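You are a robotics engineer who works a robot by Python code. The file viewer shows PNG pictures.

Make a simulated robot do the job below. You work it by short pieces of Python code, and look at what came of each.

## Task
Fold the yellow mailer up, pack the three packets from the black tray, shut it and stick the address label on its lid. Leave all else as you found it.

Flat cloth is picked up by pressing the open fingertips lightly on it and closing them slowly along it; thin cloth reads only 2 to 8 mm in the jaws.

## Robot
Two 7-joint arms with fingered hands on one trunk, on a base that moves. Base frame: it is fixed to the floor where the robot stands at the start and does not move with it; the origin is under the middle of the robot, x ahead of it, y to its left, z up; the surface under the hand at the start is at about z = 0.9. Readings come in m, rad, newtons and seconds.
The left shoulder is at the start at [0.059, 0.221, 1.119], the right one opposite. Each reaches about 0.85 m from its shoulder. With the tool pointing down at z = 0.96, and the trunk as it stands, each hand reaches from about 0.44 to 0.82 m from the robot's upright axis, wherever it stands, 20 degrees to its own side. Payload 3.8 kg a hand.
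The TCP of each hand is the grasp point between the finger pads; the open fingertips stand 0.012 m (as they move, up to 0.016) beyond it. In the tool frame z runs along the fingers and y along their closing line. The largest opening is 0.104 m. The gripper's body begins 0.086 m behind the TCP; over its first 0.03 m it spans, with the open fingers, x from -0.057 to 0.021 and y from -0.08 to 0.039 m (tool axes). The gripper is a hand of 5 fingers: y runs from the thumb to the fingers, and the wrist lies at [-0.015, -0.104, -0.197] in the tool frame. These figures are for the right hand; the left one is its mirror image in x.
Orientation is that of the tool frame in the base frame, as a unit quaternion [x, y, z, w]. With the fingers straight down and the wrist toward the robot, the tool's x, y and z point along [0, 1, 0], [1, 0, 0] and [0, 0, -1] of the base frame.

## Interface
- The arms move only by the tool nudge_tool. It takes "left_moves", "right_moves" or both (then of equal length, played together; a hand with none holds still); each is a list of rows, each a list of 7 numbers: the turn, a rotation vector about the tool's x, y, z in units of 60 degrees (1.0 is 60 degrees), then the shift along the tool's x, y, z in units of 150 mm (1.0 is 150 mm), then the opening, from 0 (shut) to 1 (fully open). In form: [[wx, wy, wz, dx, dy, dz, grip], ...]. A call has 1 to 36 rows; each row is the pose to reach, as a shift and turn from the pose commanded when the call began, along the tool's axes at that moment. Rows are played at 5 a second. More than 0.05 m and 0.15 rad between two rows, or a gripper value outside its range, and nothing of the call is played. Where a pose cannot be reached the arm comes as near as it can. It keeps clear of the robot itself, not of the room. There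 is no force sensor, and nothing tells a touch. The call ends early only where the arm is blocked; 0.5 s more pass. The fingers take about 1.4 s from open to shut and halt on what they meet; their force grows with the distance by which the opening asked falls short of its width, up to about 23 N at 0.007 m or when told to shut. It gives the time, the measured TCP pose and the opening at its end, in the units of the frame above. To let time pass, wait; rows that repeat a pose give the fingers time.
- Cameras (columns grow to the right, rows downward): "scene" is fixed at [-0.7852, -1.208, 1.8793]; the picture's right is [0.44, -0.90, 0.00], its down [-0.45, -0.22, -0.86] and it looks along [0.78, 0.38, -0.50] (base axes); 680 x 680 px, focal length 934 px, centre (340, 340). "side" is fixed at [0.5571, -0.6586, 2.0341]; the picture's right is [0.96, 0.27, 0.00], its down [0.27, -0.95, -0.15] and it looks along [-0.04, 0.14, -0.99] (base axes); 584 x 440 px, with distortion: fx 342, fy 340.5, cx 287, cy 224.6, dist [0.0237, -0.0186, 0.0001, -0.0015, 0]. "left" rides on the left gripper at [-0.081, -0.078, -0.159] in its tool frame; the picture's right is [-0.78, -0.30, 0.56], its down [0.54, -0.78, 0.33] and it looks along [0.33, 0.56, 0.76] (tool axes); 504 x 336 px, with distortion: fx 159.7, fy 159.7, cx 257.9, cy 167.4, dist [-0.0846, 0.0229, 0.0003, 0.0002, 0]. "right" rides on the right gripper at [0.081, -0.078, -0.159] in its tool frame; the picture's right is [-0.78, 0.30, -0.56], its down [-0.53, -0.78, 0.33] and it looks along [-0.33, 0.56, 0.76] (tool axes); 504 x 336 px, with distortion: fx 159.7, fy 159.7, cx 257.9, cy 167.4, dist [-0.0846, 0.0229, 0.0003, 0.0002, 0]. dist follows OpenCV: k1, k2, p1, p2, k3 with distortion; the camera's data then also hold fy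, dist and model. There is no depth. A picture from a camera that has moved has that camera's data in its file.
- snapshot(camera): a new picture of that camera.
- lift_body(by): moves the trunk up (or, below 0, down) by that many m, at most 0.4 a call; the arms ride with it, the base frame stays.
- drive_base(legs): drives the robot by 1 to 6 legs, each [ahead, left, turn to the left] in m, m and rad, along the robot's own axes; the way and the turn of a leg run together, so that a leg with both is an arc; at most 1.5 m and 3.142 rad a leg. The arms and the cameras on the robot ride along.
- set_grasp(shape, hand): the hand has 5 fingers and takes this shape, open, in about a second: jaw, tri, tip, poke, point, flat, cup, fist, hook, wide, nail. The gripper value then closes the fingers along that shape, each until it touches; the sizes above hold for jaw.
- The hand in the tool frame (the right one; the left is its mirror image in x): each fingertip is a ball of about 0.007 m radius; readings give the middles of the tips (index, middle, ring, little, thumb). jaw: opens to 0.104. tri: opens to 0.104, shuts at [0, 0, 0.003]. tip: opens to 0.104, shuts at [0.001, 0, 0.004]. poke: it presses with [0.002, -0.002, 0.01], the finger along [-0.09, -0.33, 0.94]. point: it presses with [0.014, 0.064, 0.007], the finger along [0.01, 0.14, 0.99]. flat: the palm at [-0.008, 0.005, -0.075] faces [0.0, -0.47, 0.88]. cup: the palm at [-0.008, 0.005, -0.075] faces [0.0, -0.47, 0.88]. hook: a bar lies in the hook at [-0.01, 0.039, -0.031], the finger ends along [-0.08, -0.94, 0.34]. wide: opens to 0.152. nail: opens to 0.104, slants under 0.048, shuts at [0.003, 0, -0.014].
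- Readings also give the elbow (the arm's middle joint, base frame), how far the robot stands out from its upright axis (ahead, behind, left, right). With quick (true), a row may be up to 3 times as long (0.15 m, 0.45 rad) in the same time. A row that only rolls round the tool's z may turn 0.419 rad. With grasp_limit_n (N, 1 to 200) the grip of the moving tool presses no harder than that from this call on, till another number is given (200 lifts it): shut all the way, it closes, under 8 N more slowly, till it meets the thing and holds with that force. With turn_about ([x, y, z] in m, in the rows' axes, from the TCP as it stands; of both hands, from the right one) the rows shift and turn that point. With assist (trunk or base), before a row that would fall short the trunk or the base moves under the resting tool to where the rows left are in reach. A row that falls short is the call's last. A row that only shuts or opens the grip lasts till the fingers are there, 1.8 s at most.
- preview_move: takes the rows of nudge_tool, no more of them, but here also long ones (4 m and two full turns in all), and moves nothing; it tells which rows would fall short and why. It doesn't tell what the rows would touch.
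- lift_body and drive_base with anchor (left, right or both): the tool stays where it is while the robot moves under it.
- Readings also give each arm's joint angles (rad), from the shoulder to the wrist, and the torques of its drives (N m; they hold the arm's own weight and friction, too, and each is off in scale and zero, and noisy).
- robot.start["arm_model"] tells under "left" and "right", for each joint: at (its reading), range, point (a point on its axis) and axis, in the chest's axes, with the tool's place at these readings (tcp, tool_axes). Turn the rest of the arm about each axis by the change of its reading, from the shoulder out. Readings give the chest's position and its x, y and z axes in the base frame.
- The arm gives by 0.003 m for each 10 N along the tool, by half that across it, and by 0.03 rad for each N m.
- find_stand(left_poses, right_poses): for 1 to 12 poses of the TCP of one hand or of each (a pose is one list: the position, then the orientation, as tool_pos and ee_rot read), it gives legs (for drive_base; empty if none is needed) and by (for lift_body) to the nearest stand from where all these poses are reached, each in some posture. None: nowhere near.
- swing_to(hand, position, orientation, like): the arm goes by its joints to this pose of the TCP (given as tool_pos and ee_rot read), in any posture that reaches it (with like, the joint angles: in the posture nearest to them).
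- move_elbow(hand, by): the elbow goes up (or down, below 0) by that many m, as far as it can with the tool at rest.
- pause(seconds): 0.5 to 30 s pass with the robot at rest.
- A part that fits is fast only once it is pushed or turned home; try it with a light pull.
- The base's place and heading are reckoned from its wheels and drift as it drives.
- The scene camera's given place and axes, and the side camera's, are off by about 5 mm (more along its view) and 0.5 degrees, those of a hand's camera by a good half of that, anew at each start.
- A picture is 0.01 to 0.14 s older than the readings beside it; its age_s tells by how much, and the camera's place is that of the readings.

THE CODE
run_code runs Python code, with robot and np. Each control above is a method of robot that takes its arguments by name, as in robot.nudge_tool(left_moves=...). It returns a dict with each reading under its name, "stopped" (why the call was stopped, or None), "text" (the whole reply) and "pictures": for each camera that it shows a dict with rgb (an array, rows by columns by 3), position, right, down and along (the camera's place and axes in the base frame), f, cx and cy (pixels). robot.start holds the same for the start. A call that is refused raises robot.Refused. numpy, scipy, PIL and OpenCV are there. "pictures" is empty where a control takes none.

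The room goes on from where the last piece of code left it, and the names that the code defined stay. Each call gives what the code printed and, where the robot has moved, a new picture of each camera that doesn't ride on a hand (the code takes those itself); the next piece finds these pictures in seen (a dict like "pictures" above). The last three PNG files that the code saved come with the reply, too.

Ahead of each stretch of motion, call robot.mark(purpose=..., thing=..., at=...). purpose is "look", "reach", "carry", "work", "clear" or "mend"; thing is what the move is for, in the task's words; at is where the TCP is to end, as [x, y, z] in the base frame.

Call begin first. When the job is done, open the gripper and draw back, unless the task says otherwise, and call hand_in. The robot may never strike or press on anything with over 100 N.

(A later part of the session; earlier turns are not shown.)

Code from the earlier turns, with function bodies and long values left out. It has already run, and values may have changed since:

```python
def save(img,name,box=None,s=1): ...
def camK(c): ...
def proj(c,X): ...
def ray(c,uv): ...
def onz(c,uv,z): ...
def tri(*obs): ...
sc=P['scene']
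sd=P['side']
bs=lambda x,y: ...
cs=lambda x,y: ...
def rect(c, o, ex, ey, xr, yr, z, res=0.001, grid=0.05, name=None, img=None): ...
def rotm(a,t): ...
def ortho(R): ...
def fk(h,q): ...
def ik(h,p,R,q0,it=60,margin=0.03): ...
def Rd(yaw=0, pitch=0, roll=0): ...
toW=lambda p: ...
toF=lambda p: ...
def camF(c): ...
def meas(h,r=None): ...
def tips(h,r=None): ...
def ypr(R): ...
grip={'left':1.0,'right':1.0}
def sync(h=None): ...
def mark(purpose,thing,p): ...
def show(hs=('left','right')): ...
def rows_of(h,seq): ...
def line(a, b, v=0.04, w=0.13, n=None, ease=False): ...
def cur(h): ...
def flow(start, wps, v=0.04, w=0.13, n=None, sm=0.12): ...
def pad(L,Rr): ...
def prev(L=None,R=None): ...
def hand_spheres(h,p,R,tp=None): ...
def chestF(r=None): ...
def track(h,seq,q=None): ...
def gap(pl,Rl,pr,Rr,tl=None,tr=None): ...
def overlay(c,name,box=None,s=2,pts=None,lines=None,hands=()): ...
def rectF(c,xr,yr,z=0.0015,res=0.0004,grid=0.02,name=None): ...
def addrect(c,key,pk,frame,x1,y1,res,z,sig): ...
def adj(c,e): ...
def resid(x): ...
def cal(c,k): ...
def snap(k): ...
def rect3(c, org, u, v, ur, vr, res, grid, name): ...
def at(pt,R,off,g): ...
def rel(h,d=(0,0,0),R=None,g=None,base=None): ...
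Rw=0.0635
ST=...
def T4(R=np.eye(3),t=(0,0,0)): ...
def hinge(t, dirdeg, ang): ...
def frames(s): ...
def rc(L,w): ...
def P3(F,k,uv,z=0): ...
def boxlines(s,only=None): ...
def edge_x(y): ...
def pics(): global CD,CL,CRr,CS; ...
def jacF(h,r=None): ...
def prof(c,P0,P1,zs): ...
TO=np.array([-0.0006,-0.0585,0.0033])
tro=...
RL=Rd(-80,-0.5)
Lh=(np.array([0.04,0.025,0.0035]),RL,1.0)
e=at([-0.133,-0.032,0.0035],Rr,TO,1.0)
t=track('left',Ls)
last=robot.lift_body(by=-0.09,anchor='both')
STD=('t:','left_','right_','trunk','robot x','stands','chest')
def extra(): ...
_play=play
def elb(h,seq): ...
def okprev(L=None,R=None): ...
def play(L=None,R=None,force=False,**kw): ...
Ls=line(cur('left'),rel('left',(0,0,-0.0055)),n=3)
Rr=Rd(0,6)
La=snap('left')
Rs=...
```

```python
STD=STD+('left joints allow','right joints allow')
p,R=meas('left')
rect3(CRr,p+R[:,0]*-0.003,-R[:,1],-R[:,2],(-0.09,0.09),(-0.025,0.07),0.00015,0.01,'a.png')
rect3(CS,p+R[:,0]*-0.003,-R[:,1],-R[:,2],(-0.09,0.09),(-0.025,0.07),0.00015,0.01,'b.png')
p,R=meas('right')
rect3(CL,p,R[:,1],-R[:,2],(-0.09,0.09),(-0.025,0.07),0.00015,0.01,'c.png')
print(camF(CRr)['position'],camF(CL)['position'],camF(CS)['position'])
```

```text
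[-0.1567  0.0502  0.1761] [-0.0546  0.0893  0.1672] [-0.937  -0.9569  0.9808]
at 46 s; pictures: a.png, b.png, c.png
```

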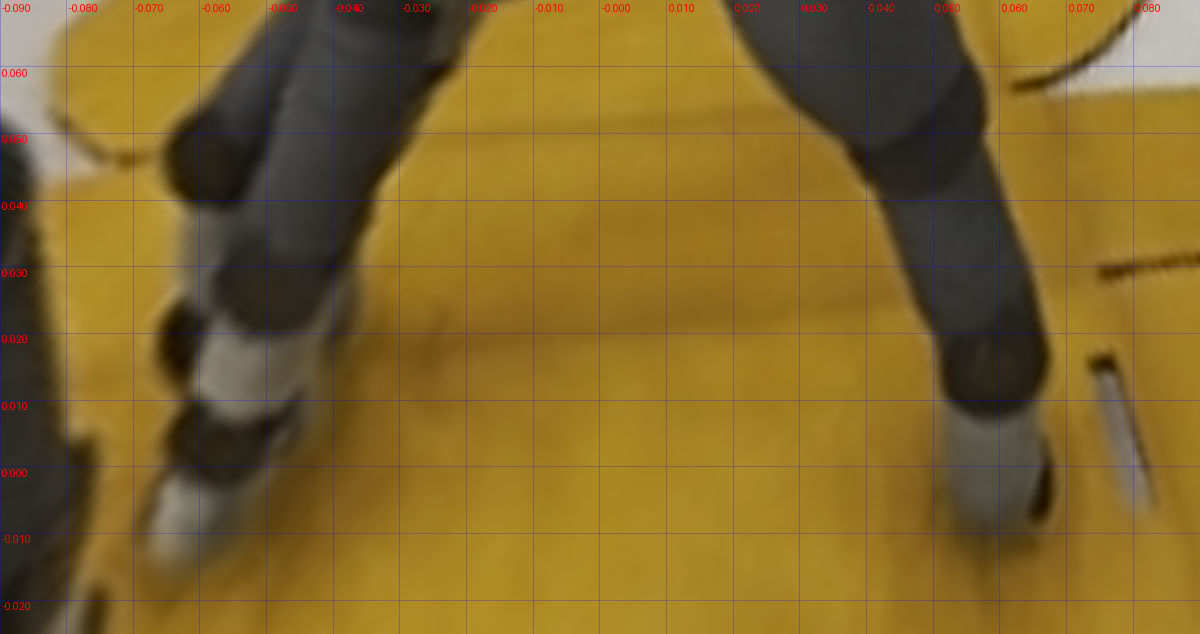

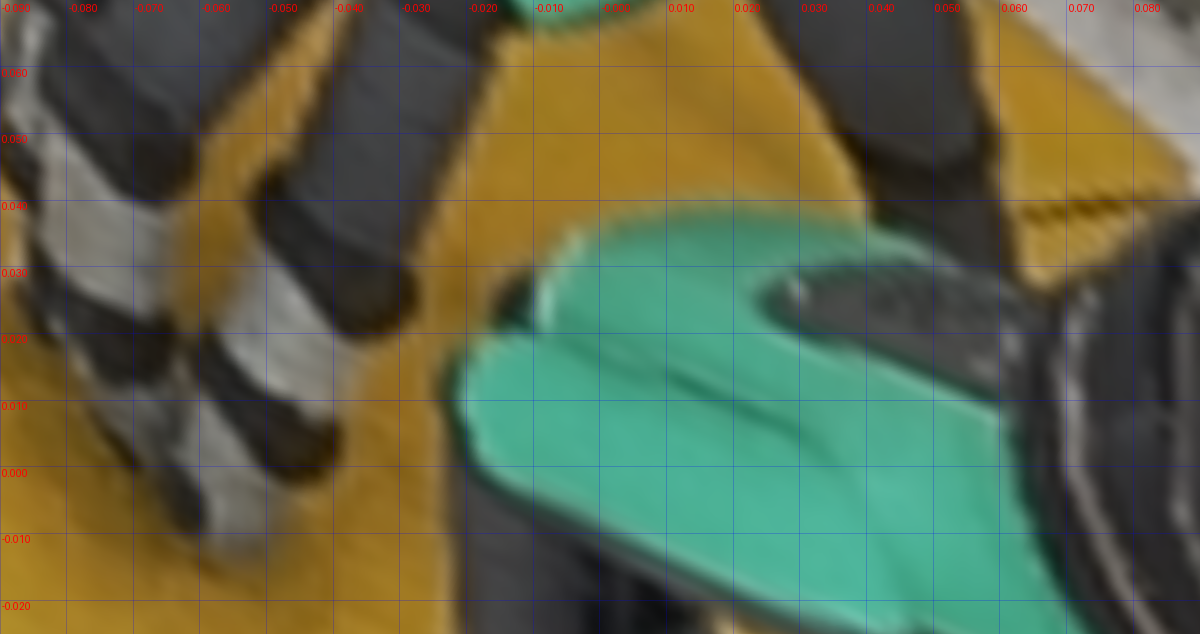

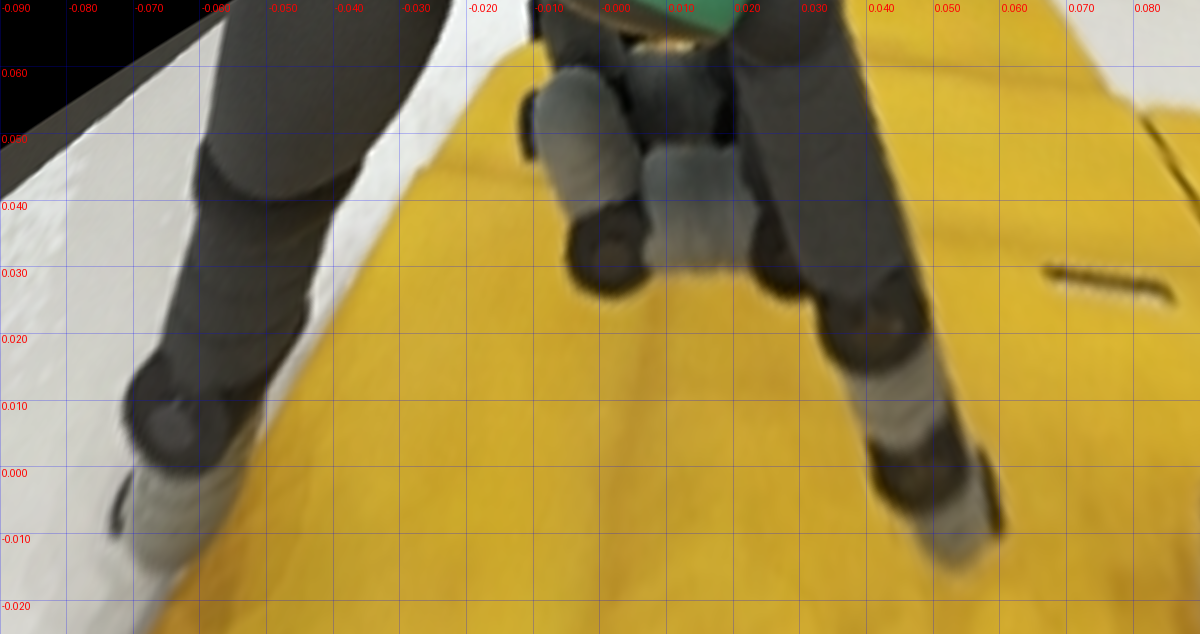

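```python
IO=np.array([0.0,0.0475,0.003]);Rr=Rd(3.5,-3)
e=at([-0.134,-0.033,0.012],Rr,IO,0.78)
Rs=flow(cur('right'),[at([-0.09,-0.033,0.032],Rd(2,2),IO,0.85),e],v=0.03);print(len(Rs),elb('right',Rs))
mark('mend','front wall of the yellow mailer',e[0])
play(R=Rs);show();pics();print(last['right_fingertips'],last['right_elbow'])
p,R=meas('right')
rect3(CL,p,(1,0,0),(0,0,1),(-0.07,0.09),(-0.025,0.07),0.00015,0.01,'a.png')
overlay(CL,'b.png',(230,0,480,280),4,lines=boxlines(ST))
```

```text
5 ('ikerr 0.0000', 'elbow', array([-0.342, -0.326,  0.043]), 'q4', np.float64(2.0), np.float64(2.27), 'q6', np.float64(-1.96))
left p [0.0395 0.025  0.0123] ypr [-80.    1.1   0.5] w 0.0961 err [-0.1 -0.2  5.2] [-0.62 -0.32  0.24]
   index [ 0.0437 -0.0345  0.0108] thumb [0.0294 0.0834 0.0098] q [ 1.45  0.26 -1.03  0.9   1.57 -1.31 -0.91] tau [11.27, -0.52, 1.1, 2.01, -0.76, -0.44, -0.09]
right p [-0.1813 -0.0358  0.0155] ypr [ 3.3 -2.7 -0.1] w 0.0832 err [-0.1  0.1 -2. ] [-0.12 -0.31 -0.19]
   index [-0.1348 -0.0334  0.0083] thumb [-0.2289 -0.0379  0.0148] q [ 0.91  0.44 -0.89  2.28  0.45 -1.96  1.05] tau [10.68, -0.09, 5.21, 2.69, -0.6, 0.38, 0.02]
t 47.1 stopped None
[[-0.0002, 0.0468, 0.005], [-0.0088, -0.0038, -0.0471], [-0.0243, -0.0068, -0.0564], [-0.036, -0.0084, -0.062], [0.0007, -0.0476, 0.0029]] [0.0245, -0.9084, 0.9421]
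at 47 s; pictures: scene, side, a.png, b.png
```

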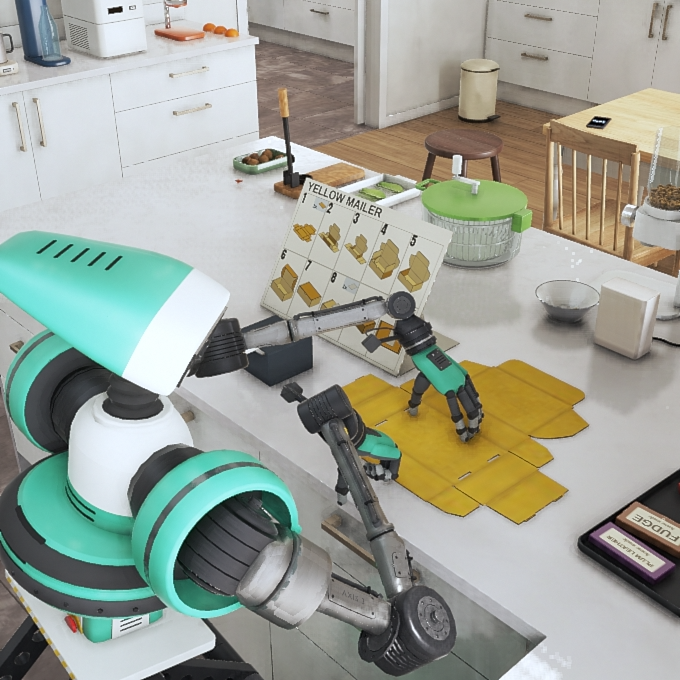

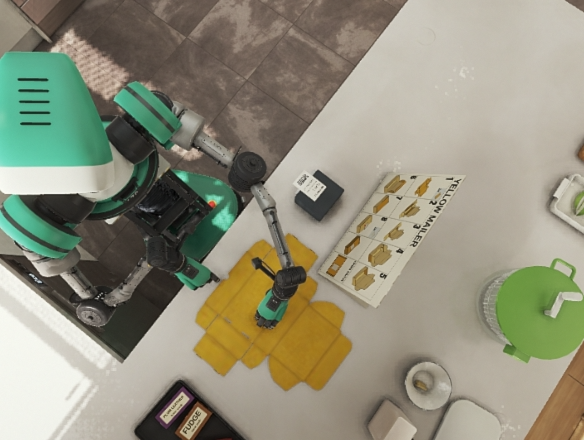

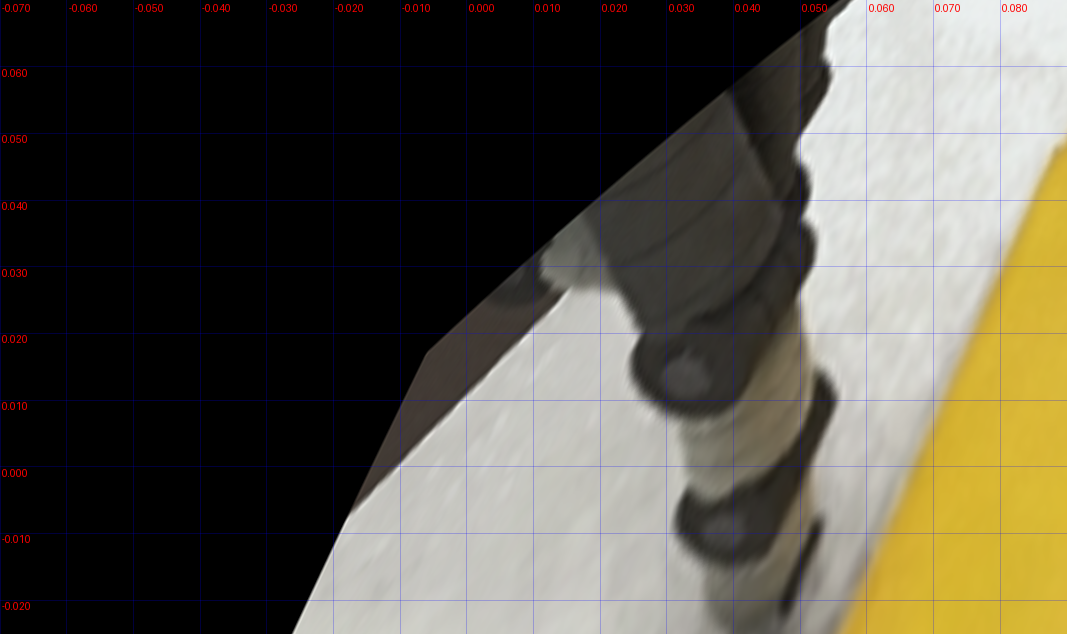

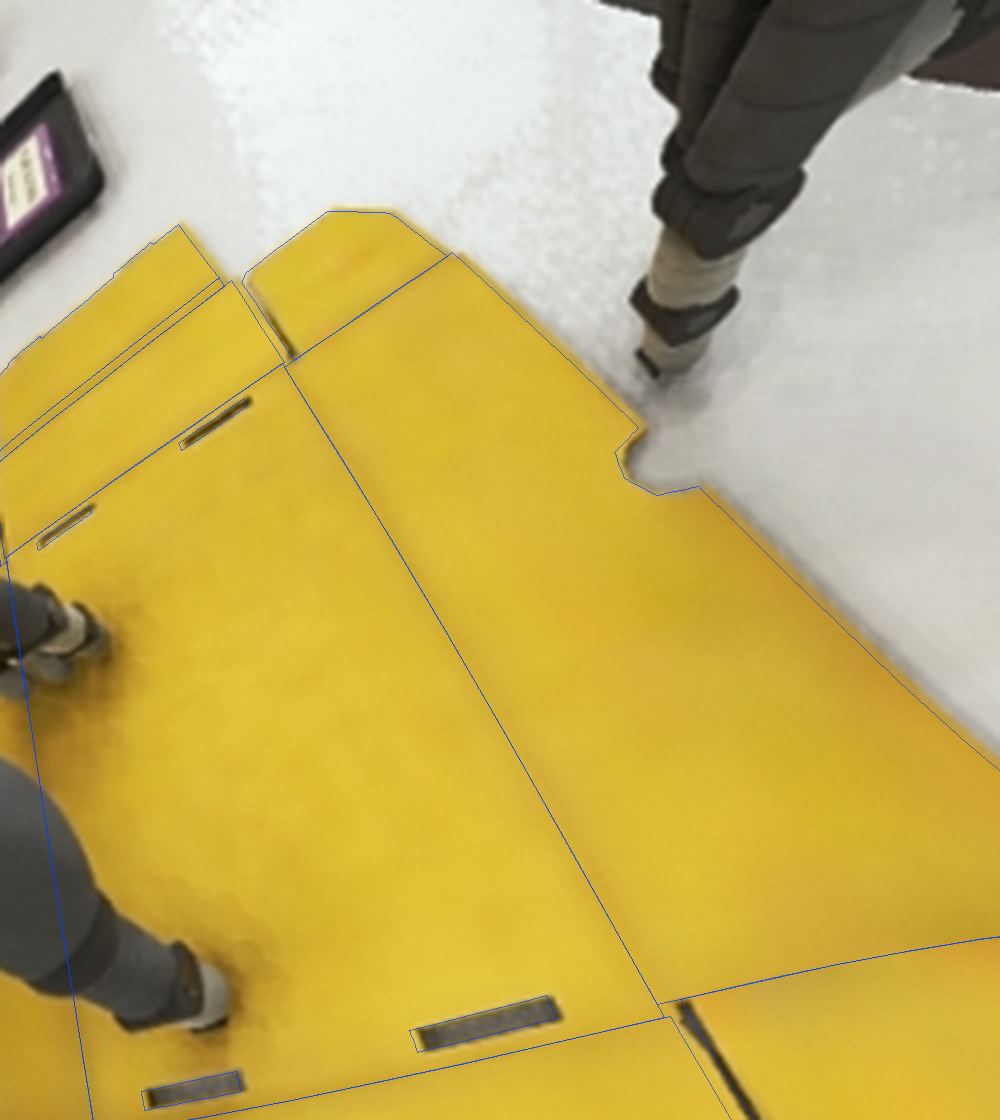

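```python
t=tips('right')[0]
rect3(CL,t,(1,0,0),(0,0,1),(-0.035,0.025),(-0.02,0.05),0.00008,0.005,'a.png')
overlay(CRr,'b.png',(245,130,325,195),14,pts=[t])
overlay(CL,'c.png',(375,30,445,110),14,pts=[t])
```

```text
at 47 s; pictures: a.png, b.png, c.png
```

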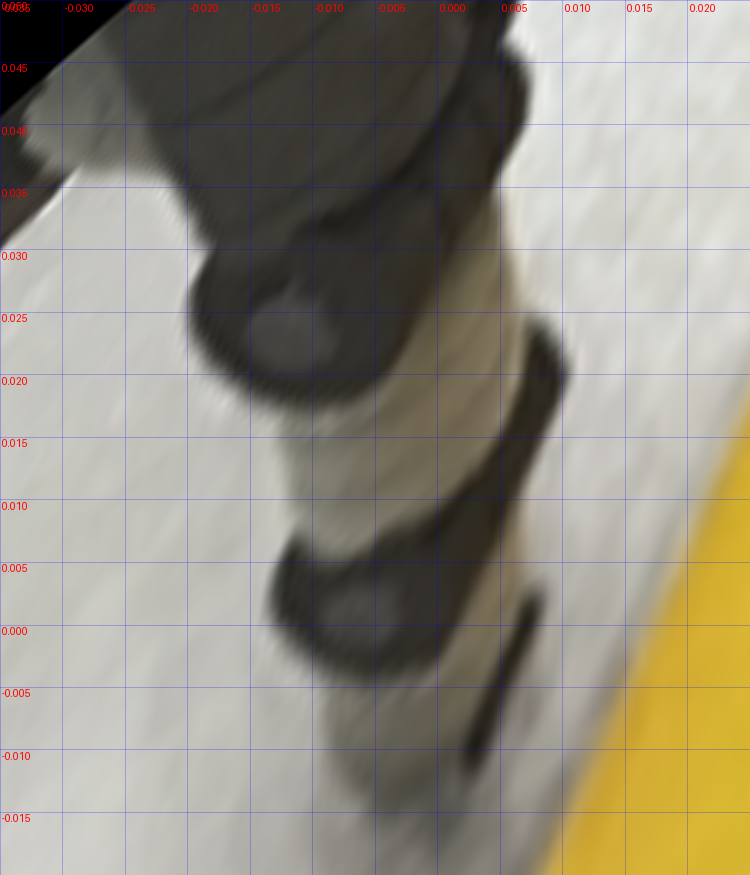

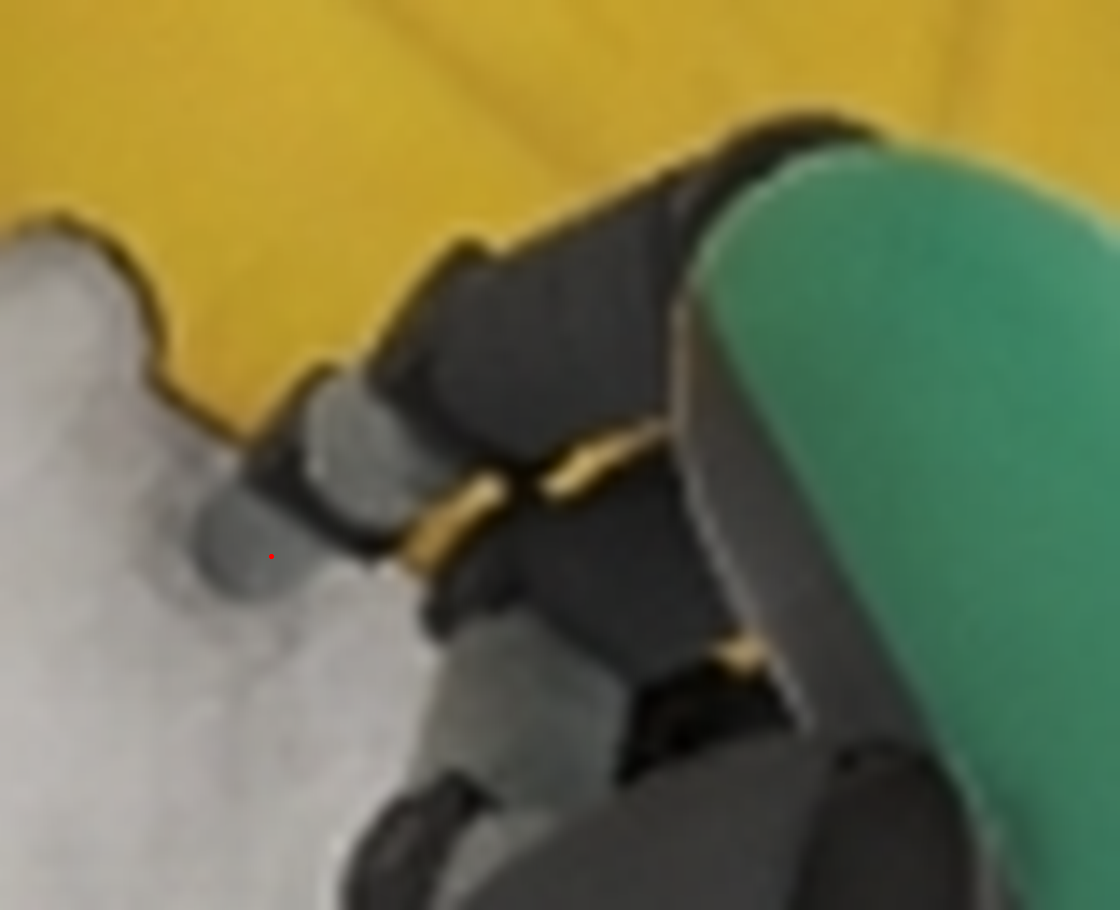

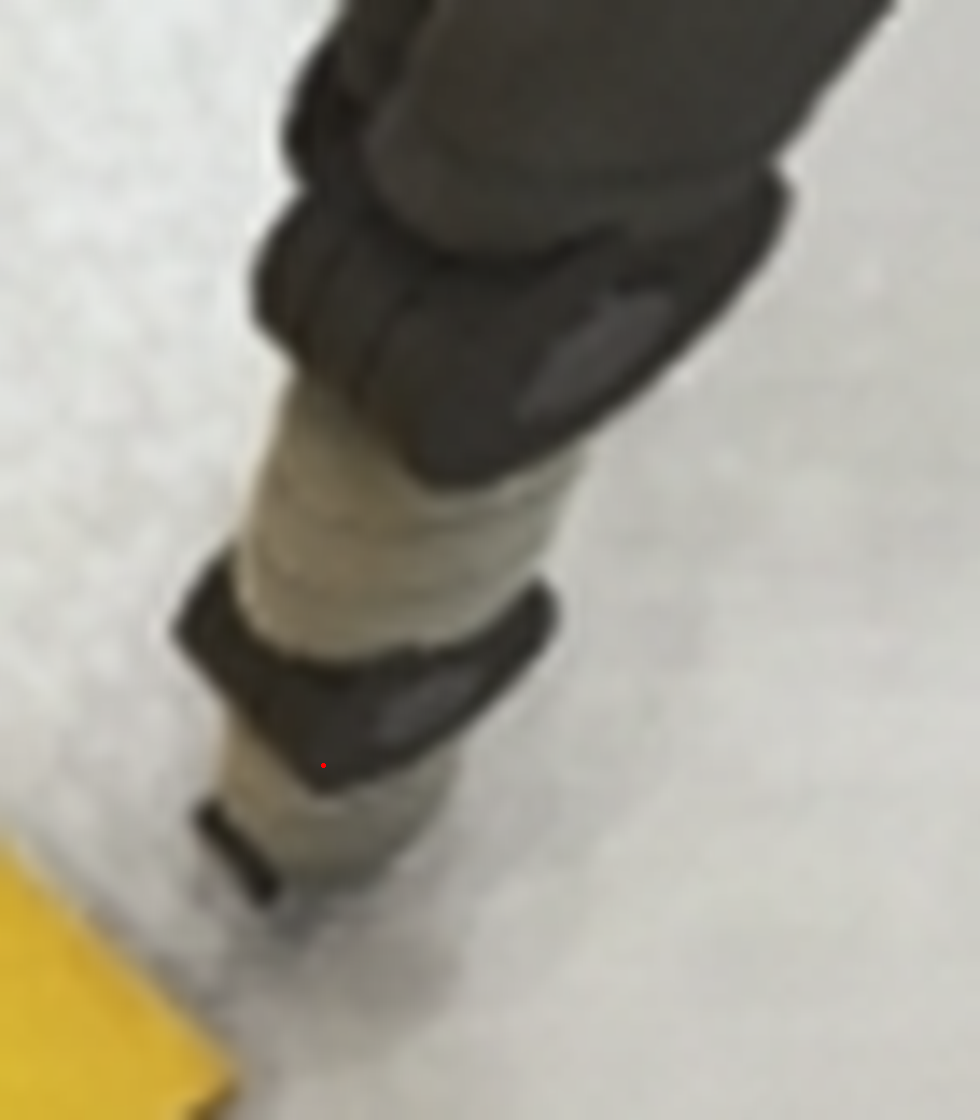

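```python
mark('mend','front wall of the yellow mailer',[-0.134,-0.033,0.01])
last=robot.set_grasp(shape='poke',hand='right');print(last['right_fingertips'],last['right_gripper_width']);grip['right']=1.0;sync('right')
PK=np.array(last['right_fingertips'][0]);Rr=Rd(3.5,10)
e=at([-0.134,-0.033,0.010],Rr,PK,1.0)
Rs=flow(cur('right'),[e],v=0.02,w=0.08);print(len(Rs),elb('right',Rs))
play(R=Rs);show();pics();print(last['right_fingertips'],last['right_elbow'])
t=tips('right')[0]
rect3(CL,t,(1,0,0),(0,0,1),(-0.035,0.035),(-0.02,0.05),0.00008,0.005,'a.png')
overlay(CL,'b.png',(230,0,480,280),4,lines=boxlines(ST));overlay(CRr,'c.png',(160,100,330,270),6,pts=[t])
```

```text
[[0.0012, 0.007, 0.0049], [-0.0095, -0.0049, -0.0422], [-0.0249, -0.0071, -0.0514], [-0.0367, -0.0098, -0.0556], [0.0111, -0.0003, -0.0373]] 0.0
4 ('ikerr 0.0000', 'elbow', array([-0.343, -0.33 ,  0.043]), 'q4', np.float64(2.28), np.float64(2.28), 'q6', np.float64(-1.92))
left p [0.0409 0.0234 0.0115] ypr [-79.9   1.    0.5] w 0.093 err [ 1.2 -1.7  4.4] [-0.51 -0.29  0.36]
   index [ 0.0452 -0.0361  0.0099] thumb [0.0311 0.0786 0.0095] q [ 1.45  0.26 -1.03  0.9   1.57 -1.31 -0.91] tau [10.97, -0.25, 0.8, 0.85, -0.67, -1.08, -0.06]
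right p [-0.1413 -0.0352  0.0143] ypr [ 3.6 10.3  0.2] w 0.0 err [ 0.4 -0.5  0.7] [ 0.19 -0.31  0.14]
   index [-0.1409 -0.0327  0.0106] thumb [-0.1517 -0.0304  0.0546] q [ 0.89  0.52 -0.97  2.28  0.23 -1.76  1.05] tau [10.75, -0.67, 5.55, 3.66, -0.89, 0.52, 0.08]
t 50.2 stopped None
[[0.0024, -0.0001, 0.0038], [-0.0102, -0.0039, -0.0478], [-0.0248, -0.0074, -0.0552], [-0.0372, -0.0081, -0.0623], [0.0055, -0.0027, -0.0414]] [0.0097, -0.9186, 0.9442]
at 50 s; pictures: scene, side, a.png, b.png, c.png
```

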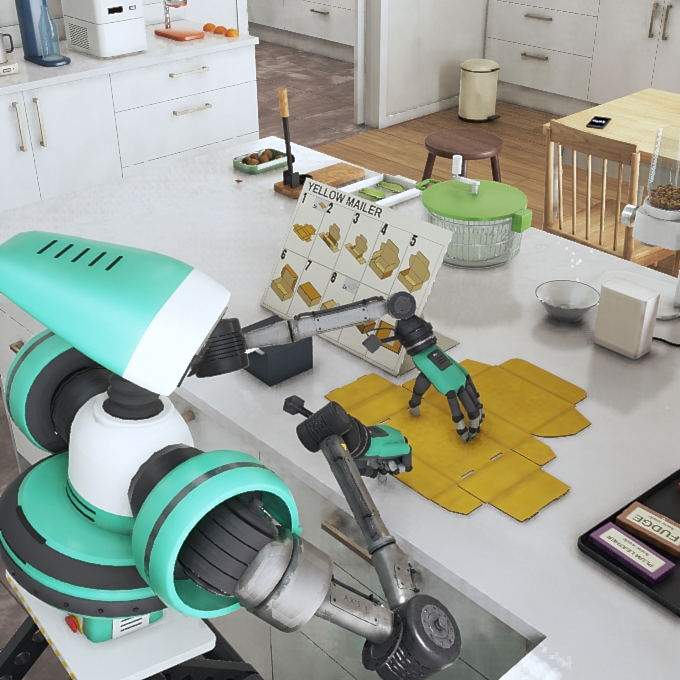

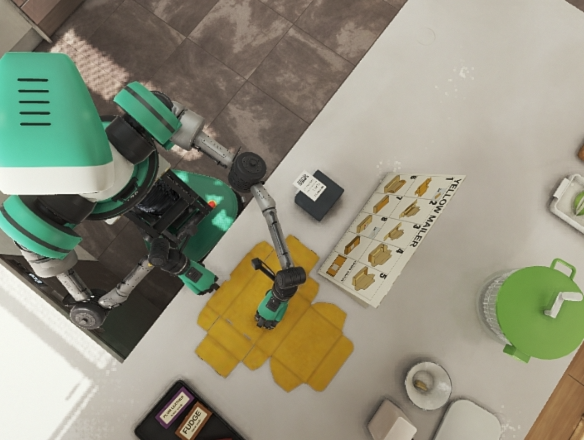

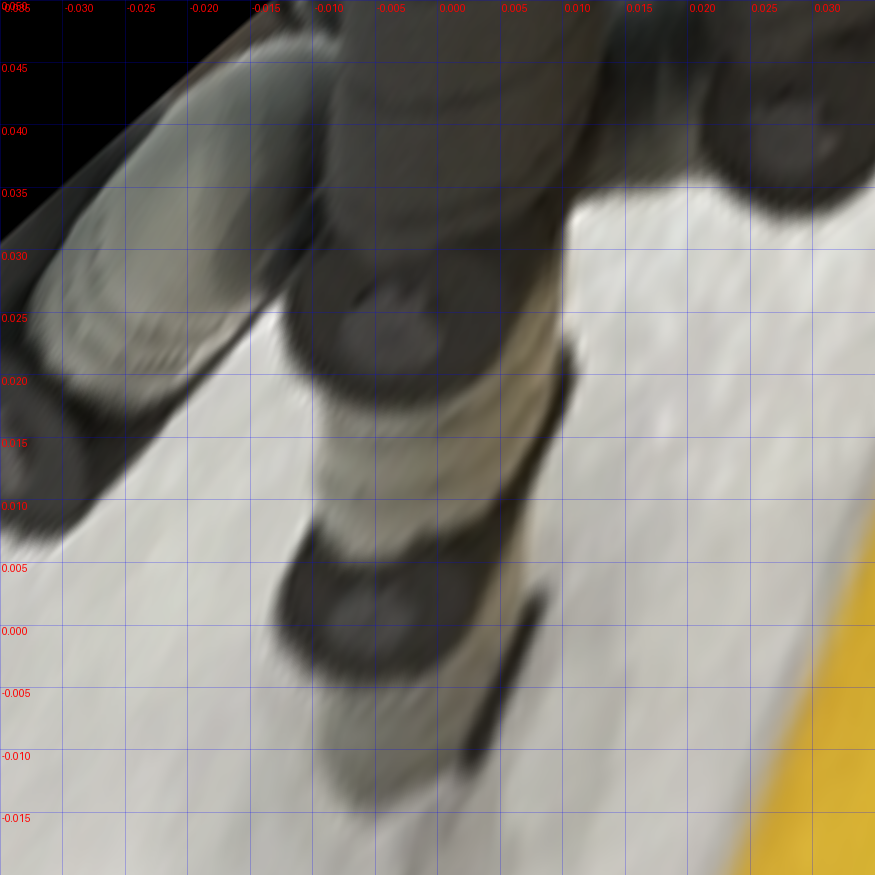

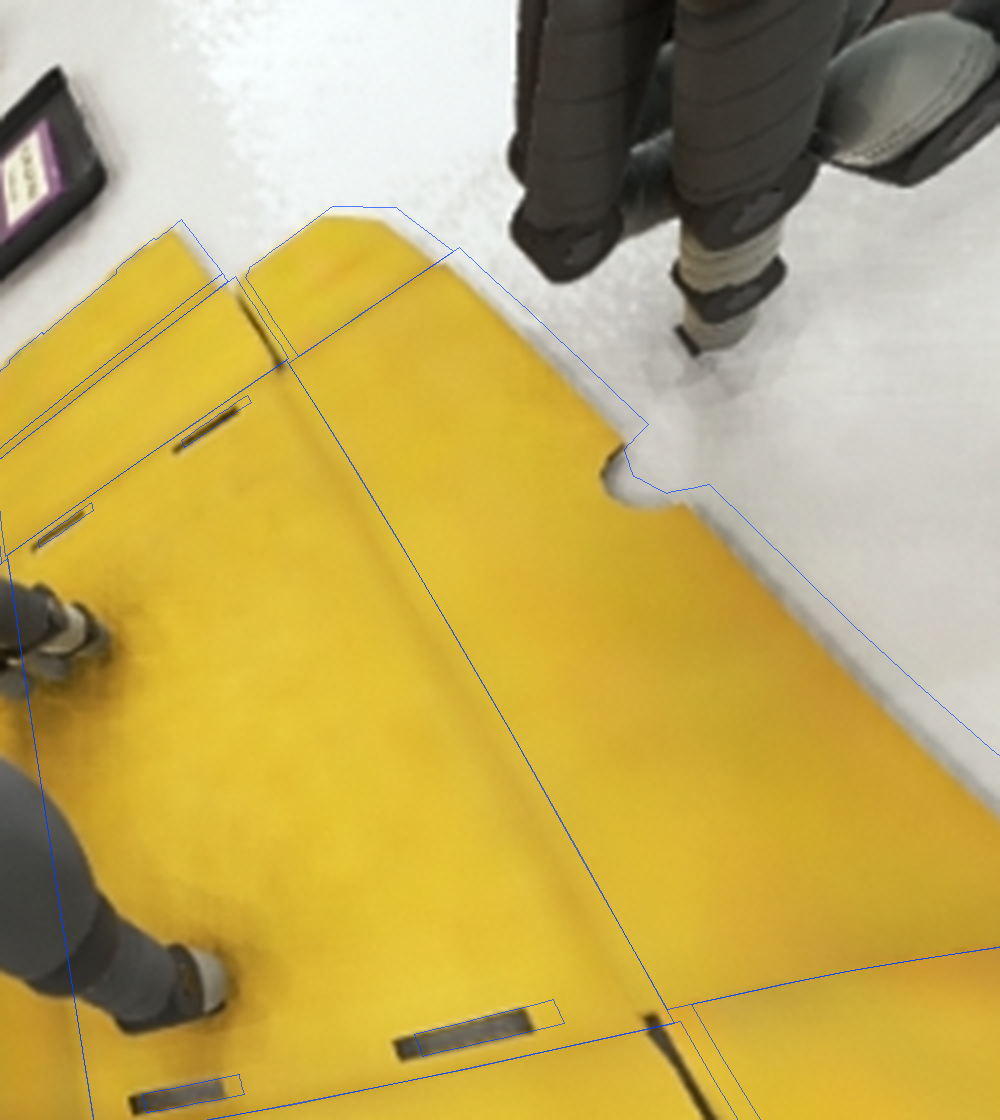

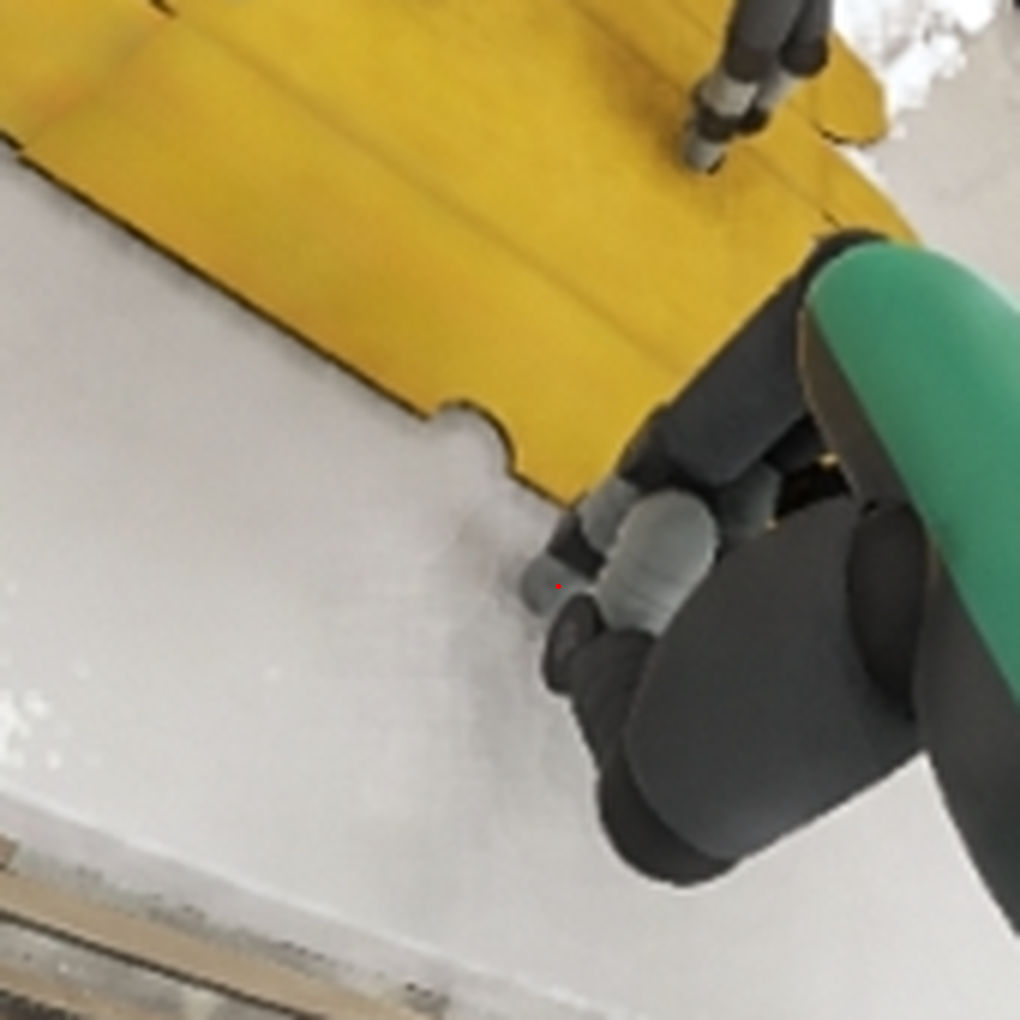

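```python
ST['x']=0.017
PK=np.array([0.0024,-0.0005,0.0038]);Rr=Rd(3.5,6)
Rs=[at(p,Rr,PK,1.0) for p in[(-0.133,-0.033,0.007),(-0.127,-0.033,0.003),(-0.1245,-0.033,0.0005)]]
Rs[0]=at((-0.133,-0.033,0.007),Rd(3.5,8),PK,1.0)
mark('work','front wall of the yellow mailer',[-0.116,-0.033,0.02])
play(R=Rs);show(['right'])
Rs=[at(p,Rr,PK,1.0) for p in[(-0.121,-0.033,0.0005),(-0.118,-0.033,0.0005),(-0.1155,-0.033,0.001)]]
play(R=Rs);show(['right']);La=snap('left')
Rs=[at(p,Rr,PK,1.0) for p in[(-0.1155,-0.033,0.003),(-0.1155,-0.033,0.006),(-0.1152,-0.033,0.009),(-0.1148,-0.033,0.012),(-0.114,-0.033,0.016)]]
play(R=Rs);show();pics()
overlay(La,'a.png',(330,30,450,160),7,lines=boxlines(ST));overlay(CL,'b.png',(230,0,480,280),4,lines=boxlines(ST));overlay(CRr,'c.png',(100,20,330,300),4,lines=boxlines(ST))
```

```text
right p [-0.1244 -0.0338  0.0095] ypr [3.6 6.4 0.1] w 0.0 err [-0.2  1.6  5.2] [ 0.16 -0.41  0.13]
   index [-0.1284 -0.0307  0.0078] thumb [-0.1336 -0.0277  0.0503] q [ 0.91  0.48 -0.93  2.19  0.31 -1.74  1.01] tau [9.02, 0.58, 3.84, 0.95, -0.44, -0.04, -0.03]
t 51.6 stopped None
right p [-0.1149 -0.0358  0.0087] ypr [3.6 6.2 0.3] w 0.0 err [ 0.4 -0.4  3.9] [ 0.28 -0.21  0.13]
   index [-0.117  -0.0322  0.0069] thumb [-0.1239 -0.0297  0.0495] q [ 0.94  0.48 -0.93  2.16  0.33 -1.73  1.01] tau [8.92, 0.88, 3.93, -0.12, -0.85, 0.3, 0.05]
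t 52.8 stopped None
left p [0.0408 0.0227 0.0122] ypr [-79.8   1.1   0.6] w 0.0947 err [ 1.1 -2.5  5.1] [-0.58 -0.43  0.47]
   index [ 0.0452 -0.0368  0.0106] thumb [0.0311 0.078  0.0093] q [ 1.45  0.26 -1.03  0.9   1.57 -1.31 -0.9 ] tau [9.88, 0.49, 0.51, 1.56, -0.66, -1.35, -0.17]
right p [-0.1119 -0.0352  0.0196] ypr [ 3.6  6.  -0. ] w 0.0 err [ 1.9  0.2 -0.2] [-0.02 -0.04  0.12]
   index [-0.1116 -0.0331  0.0166] thumb [-0.1209 -0.029   0.0604] q [ 0.96  0.47 -0.92  2.15  0.35 -1.76  1.  ] tau [12.22, -0.88, 5.56, 2.95, -0.77, 0.49, 0.06]
t 54.2 stopped None
at 54 s; pictures: scene, side, a.png, b.png, c.png
```

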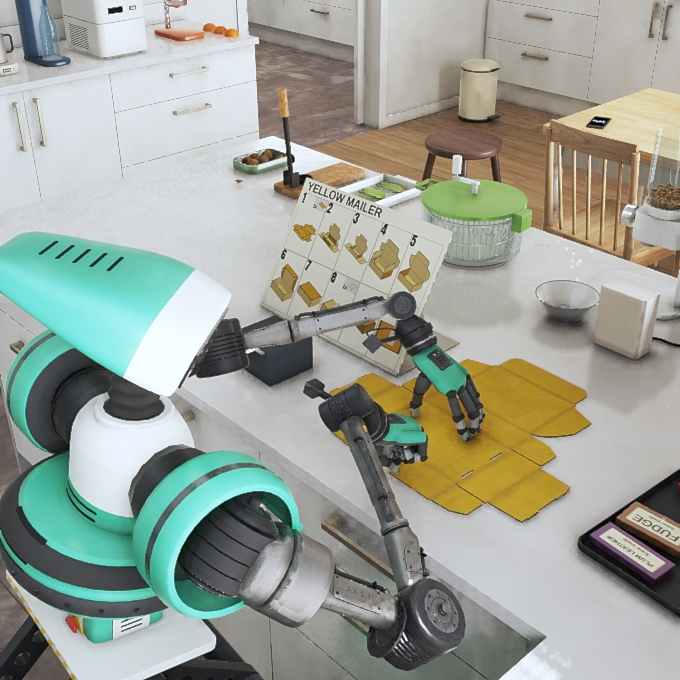

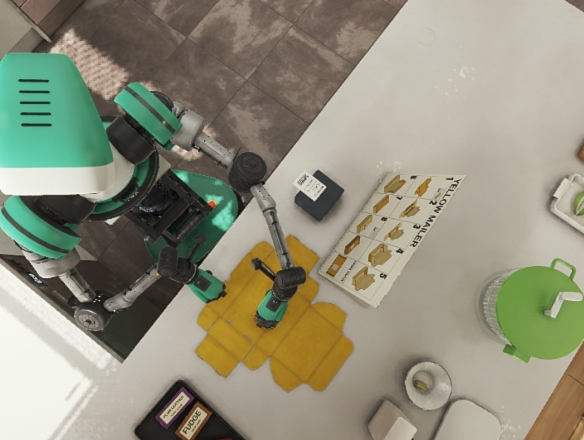

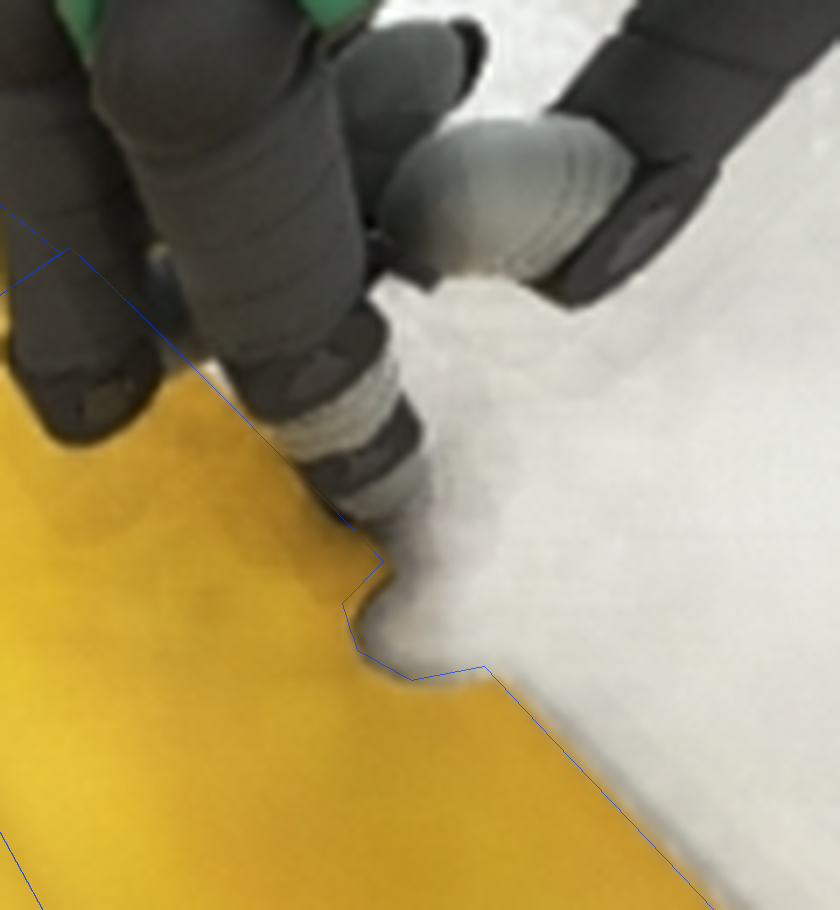

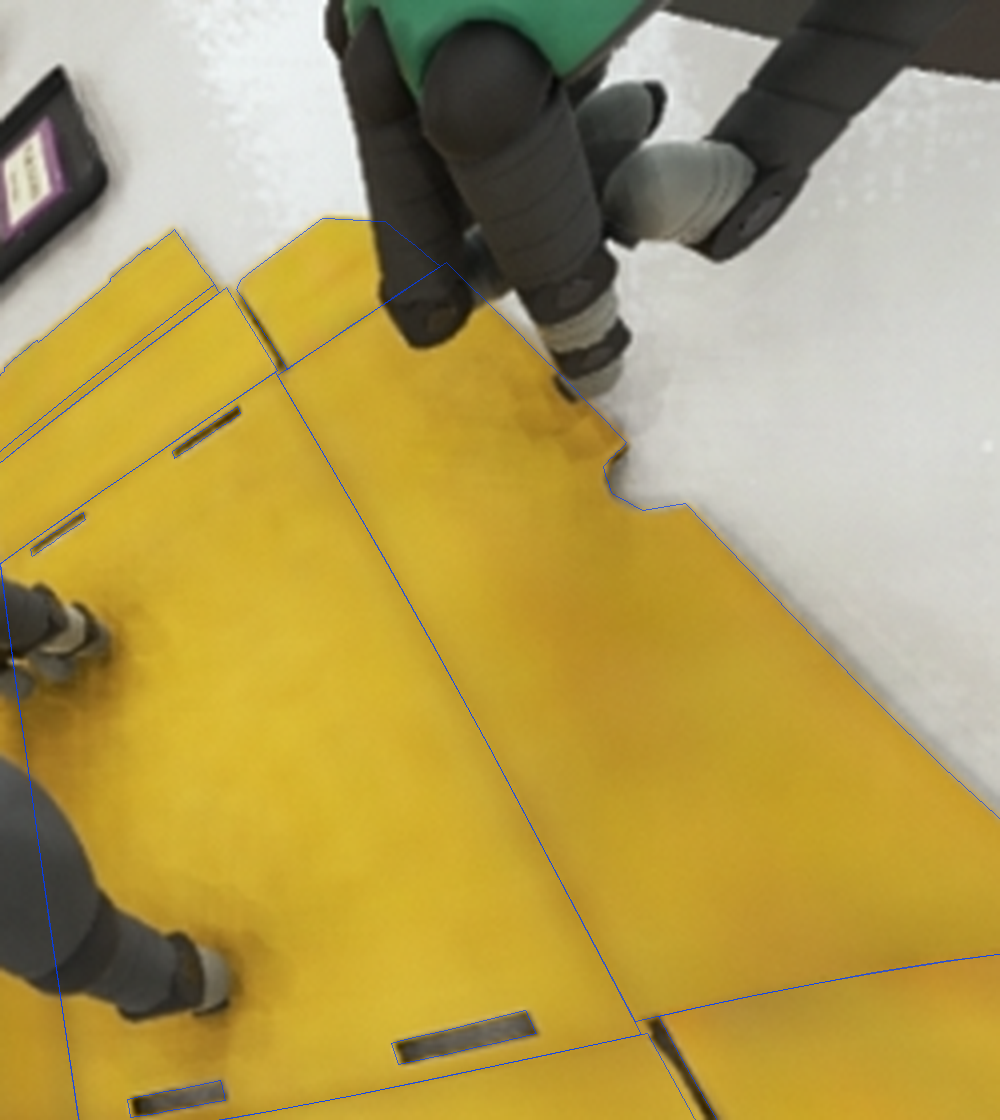

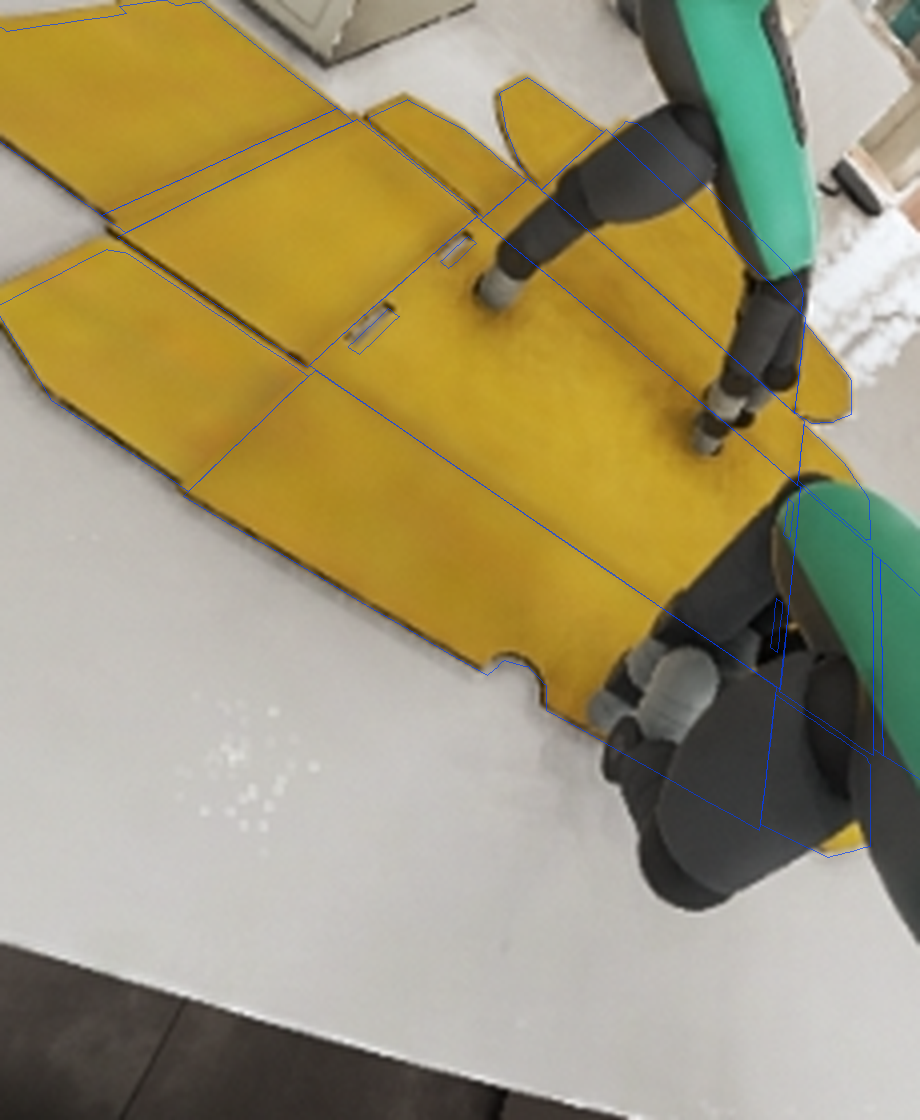

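```python
def BF(s,p):
    F=frames(s);return F['base'][:3,:3]@np.array([p[0],p[1],0])+np.array([s['x'],s['y'],p[2]])
IL=np.array([-0.0062,0.0593,0.0026]);IR=np.array([0.0002,0.0583,0.0023])
RLp=Rd(3,-6,20);RRp=Rd(3,-6,0)
print(RLp@np.array([0.015,-0.104,-0.197]))
pl=BF(ST,(0.143,0.131,0.0));pr=BF(ST,(0.079,-0.2,0.0));print(pl,pr)
Lhv=at(pl+[0,0,0.03],RLp,IL,1.0);Rhv=at(pr+[0,0,0.03],RRp,IR,1.0)
Ls=flow(cur('left'),[rel('left',(0,0,0.03)),(np.array([0.05,0.07,0.07]),Rd(-35,-2,10),1.0),Lhv])
Rs=flow(cur('right'),[rel('right',(0.02,-0.05,0.04)),Rhv],n=len(Ls))
print(len(Ls),elb('left',Ls+[at(pl+[0,0,0.005],RLp,IL,1)]),elb('right',Rs+[at(pr+[0,0,0.005],RRp,IR,1)]),min(gap(a[0],a[1],b[0],b[1]) for a,b in zip(Ls,Rs)))
print(okprev(Ls+[at(pl+[0,0,0.005],RLp,IL,1)],Rs+[at(pr+[0,0,0.005],RRp,IR,1)]))
# the card: corners by triangulation
scc=cal(sc,'scene');sdc=cal(sd,'side')
card=[toF(tri((scc,a),(sdc,b))[0]) for a,b in[((265+940/5-.5,170+312/5-.5),cs(866,632)),((265+662/5-.5,170+1030/5-.5),cs(636,492)),((265+207/5-.5,170+38/5-.5),cs(1224,101))]]
print(card)
def cardgap(h,p,R,tp=None):
    C,rr=hand_spheres(h,p,R,tp or last[h+'_fingertips']);u=card[2]-card[0];v=card[0]-card[1]
    A=np.c_[u,v];w=np.clip(np.linalg.lstsq(A,(C-card[1]).T,rcond=None)[0].T,0,1)
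    return round(float((np.linalg.norm(C-card[1]-w@A.T,axis=1)-rr).min()),4)
print([cardgap('left',a[0],a[1]) for a in Ls+[at(pl+[0,0,0.005],RLp,IL,1)]])
```

```text
[-0.0798 -0.0609  0.1995]
[0.1517 0.1395 0.    ] [ 0.1081 -0.1948  0.    ]
15 ('ikerr 0.0002', 'elbow', array([-0.26 ,  0.271,  0.167]), 'q4', np.float64(0.9), np.float64(1.37), 'q6', np.float64(-1.5)) ('ikerr 0.0002', 'elbow', array([-0.334, -0.336,  0.054]), 'q4', np.float64(1.42), np.float64(2.17), 'q6', np.float64(-1.76)) (0.0409, (3, 3))
True
[array([0.2393, 0.2177, 0.2631]), array([0.0948, 0.2039, 0.0019]), array([0.1942, 0.6324, 0.2641])]
[0.128, 0.1337, 0.1352, 0.1358, 0.1372, 0.1392, 0.1415, 0.137, 0.1189, 0.0985, 0.0785, 0.0593, 0.0414, 0.03, 0.0263, 0.0323]
at 56 s; pictures: scene, side
```

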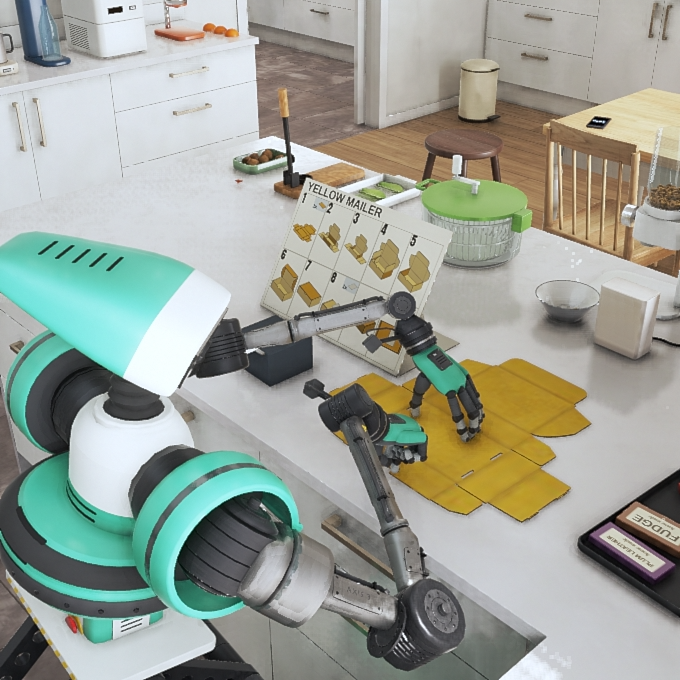

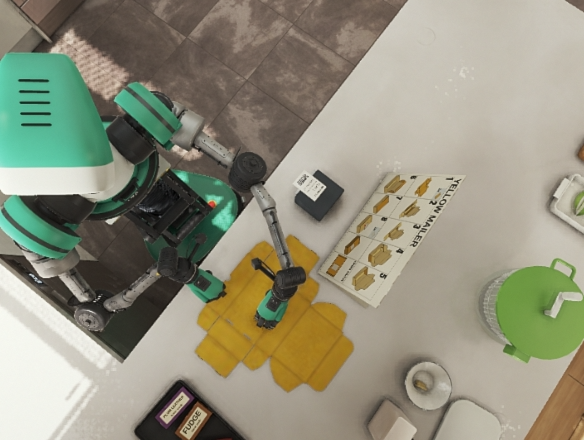

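```python
mark('reach','yellow mailer',Rhv[0])
play(Ls,Rs)
last=robot.set_grasp(shape='nail',hand='right');grip['right']=1.0;show();pics();print(toF(last['right_elbow']))
overlay(CL,'a.png',None,2.5,lines=boxlines(ST),pts=[pl]);overlay(CRr,'b.png',None,2.5,lines=boxlines(ST),pts=[pr])
```

```text
left p [0.0942 0.1393 0.0383] ypr [ 2.8 -6.3 20.6] w 0.1036 err [ 1.2  0.1 -2.1] [ 0.6   0.3  -0.13]
   index [0.1529 0.1395 0.0276] thumb [0.0357 0.1348 0.0423] q [ 1.61  0.25 -1.31  0.99  0.74 -1.51  0.63] tau [18.79, -0.62, 5.67, 2.17, -0.75, 0.2, -0.03]
right p [ 0.0507 -0.1984  0.0379] ypr [ 3.1 -6.   0.1] w 0.0944 err [ 0.3 -0.4 -0.5] [ 0.09 -0.02  0.11]
   index [ 0.1031 -0.1959  0.0285] thumb [-0.0053 -0.2013  0.0422] q [ 1.2   0.52 -0.68  1.42  0.72 -1.54  0.44] tau [16.92, 1.29, 6.06, 3.5, -0.33, 0.66, 0.06]
t 61.2 stopped None
[-0.3042 -0.3531  0.1156]
at 61 s; pictures: scene, side, a.png, b.png
```

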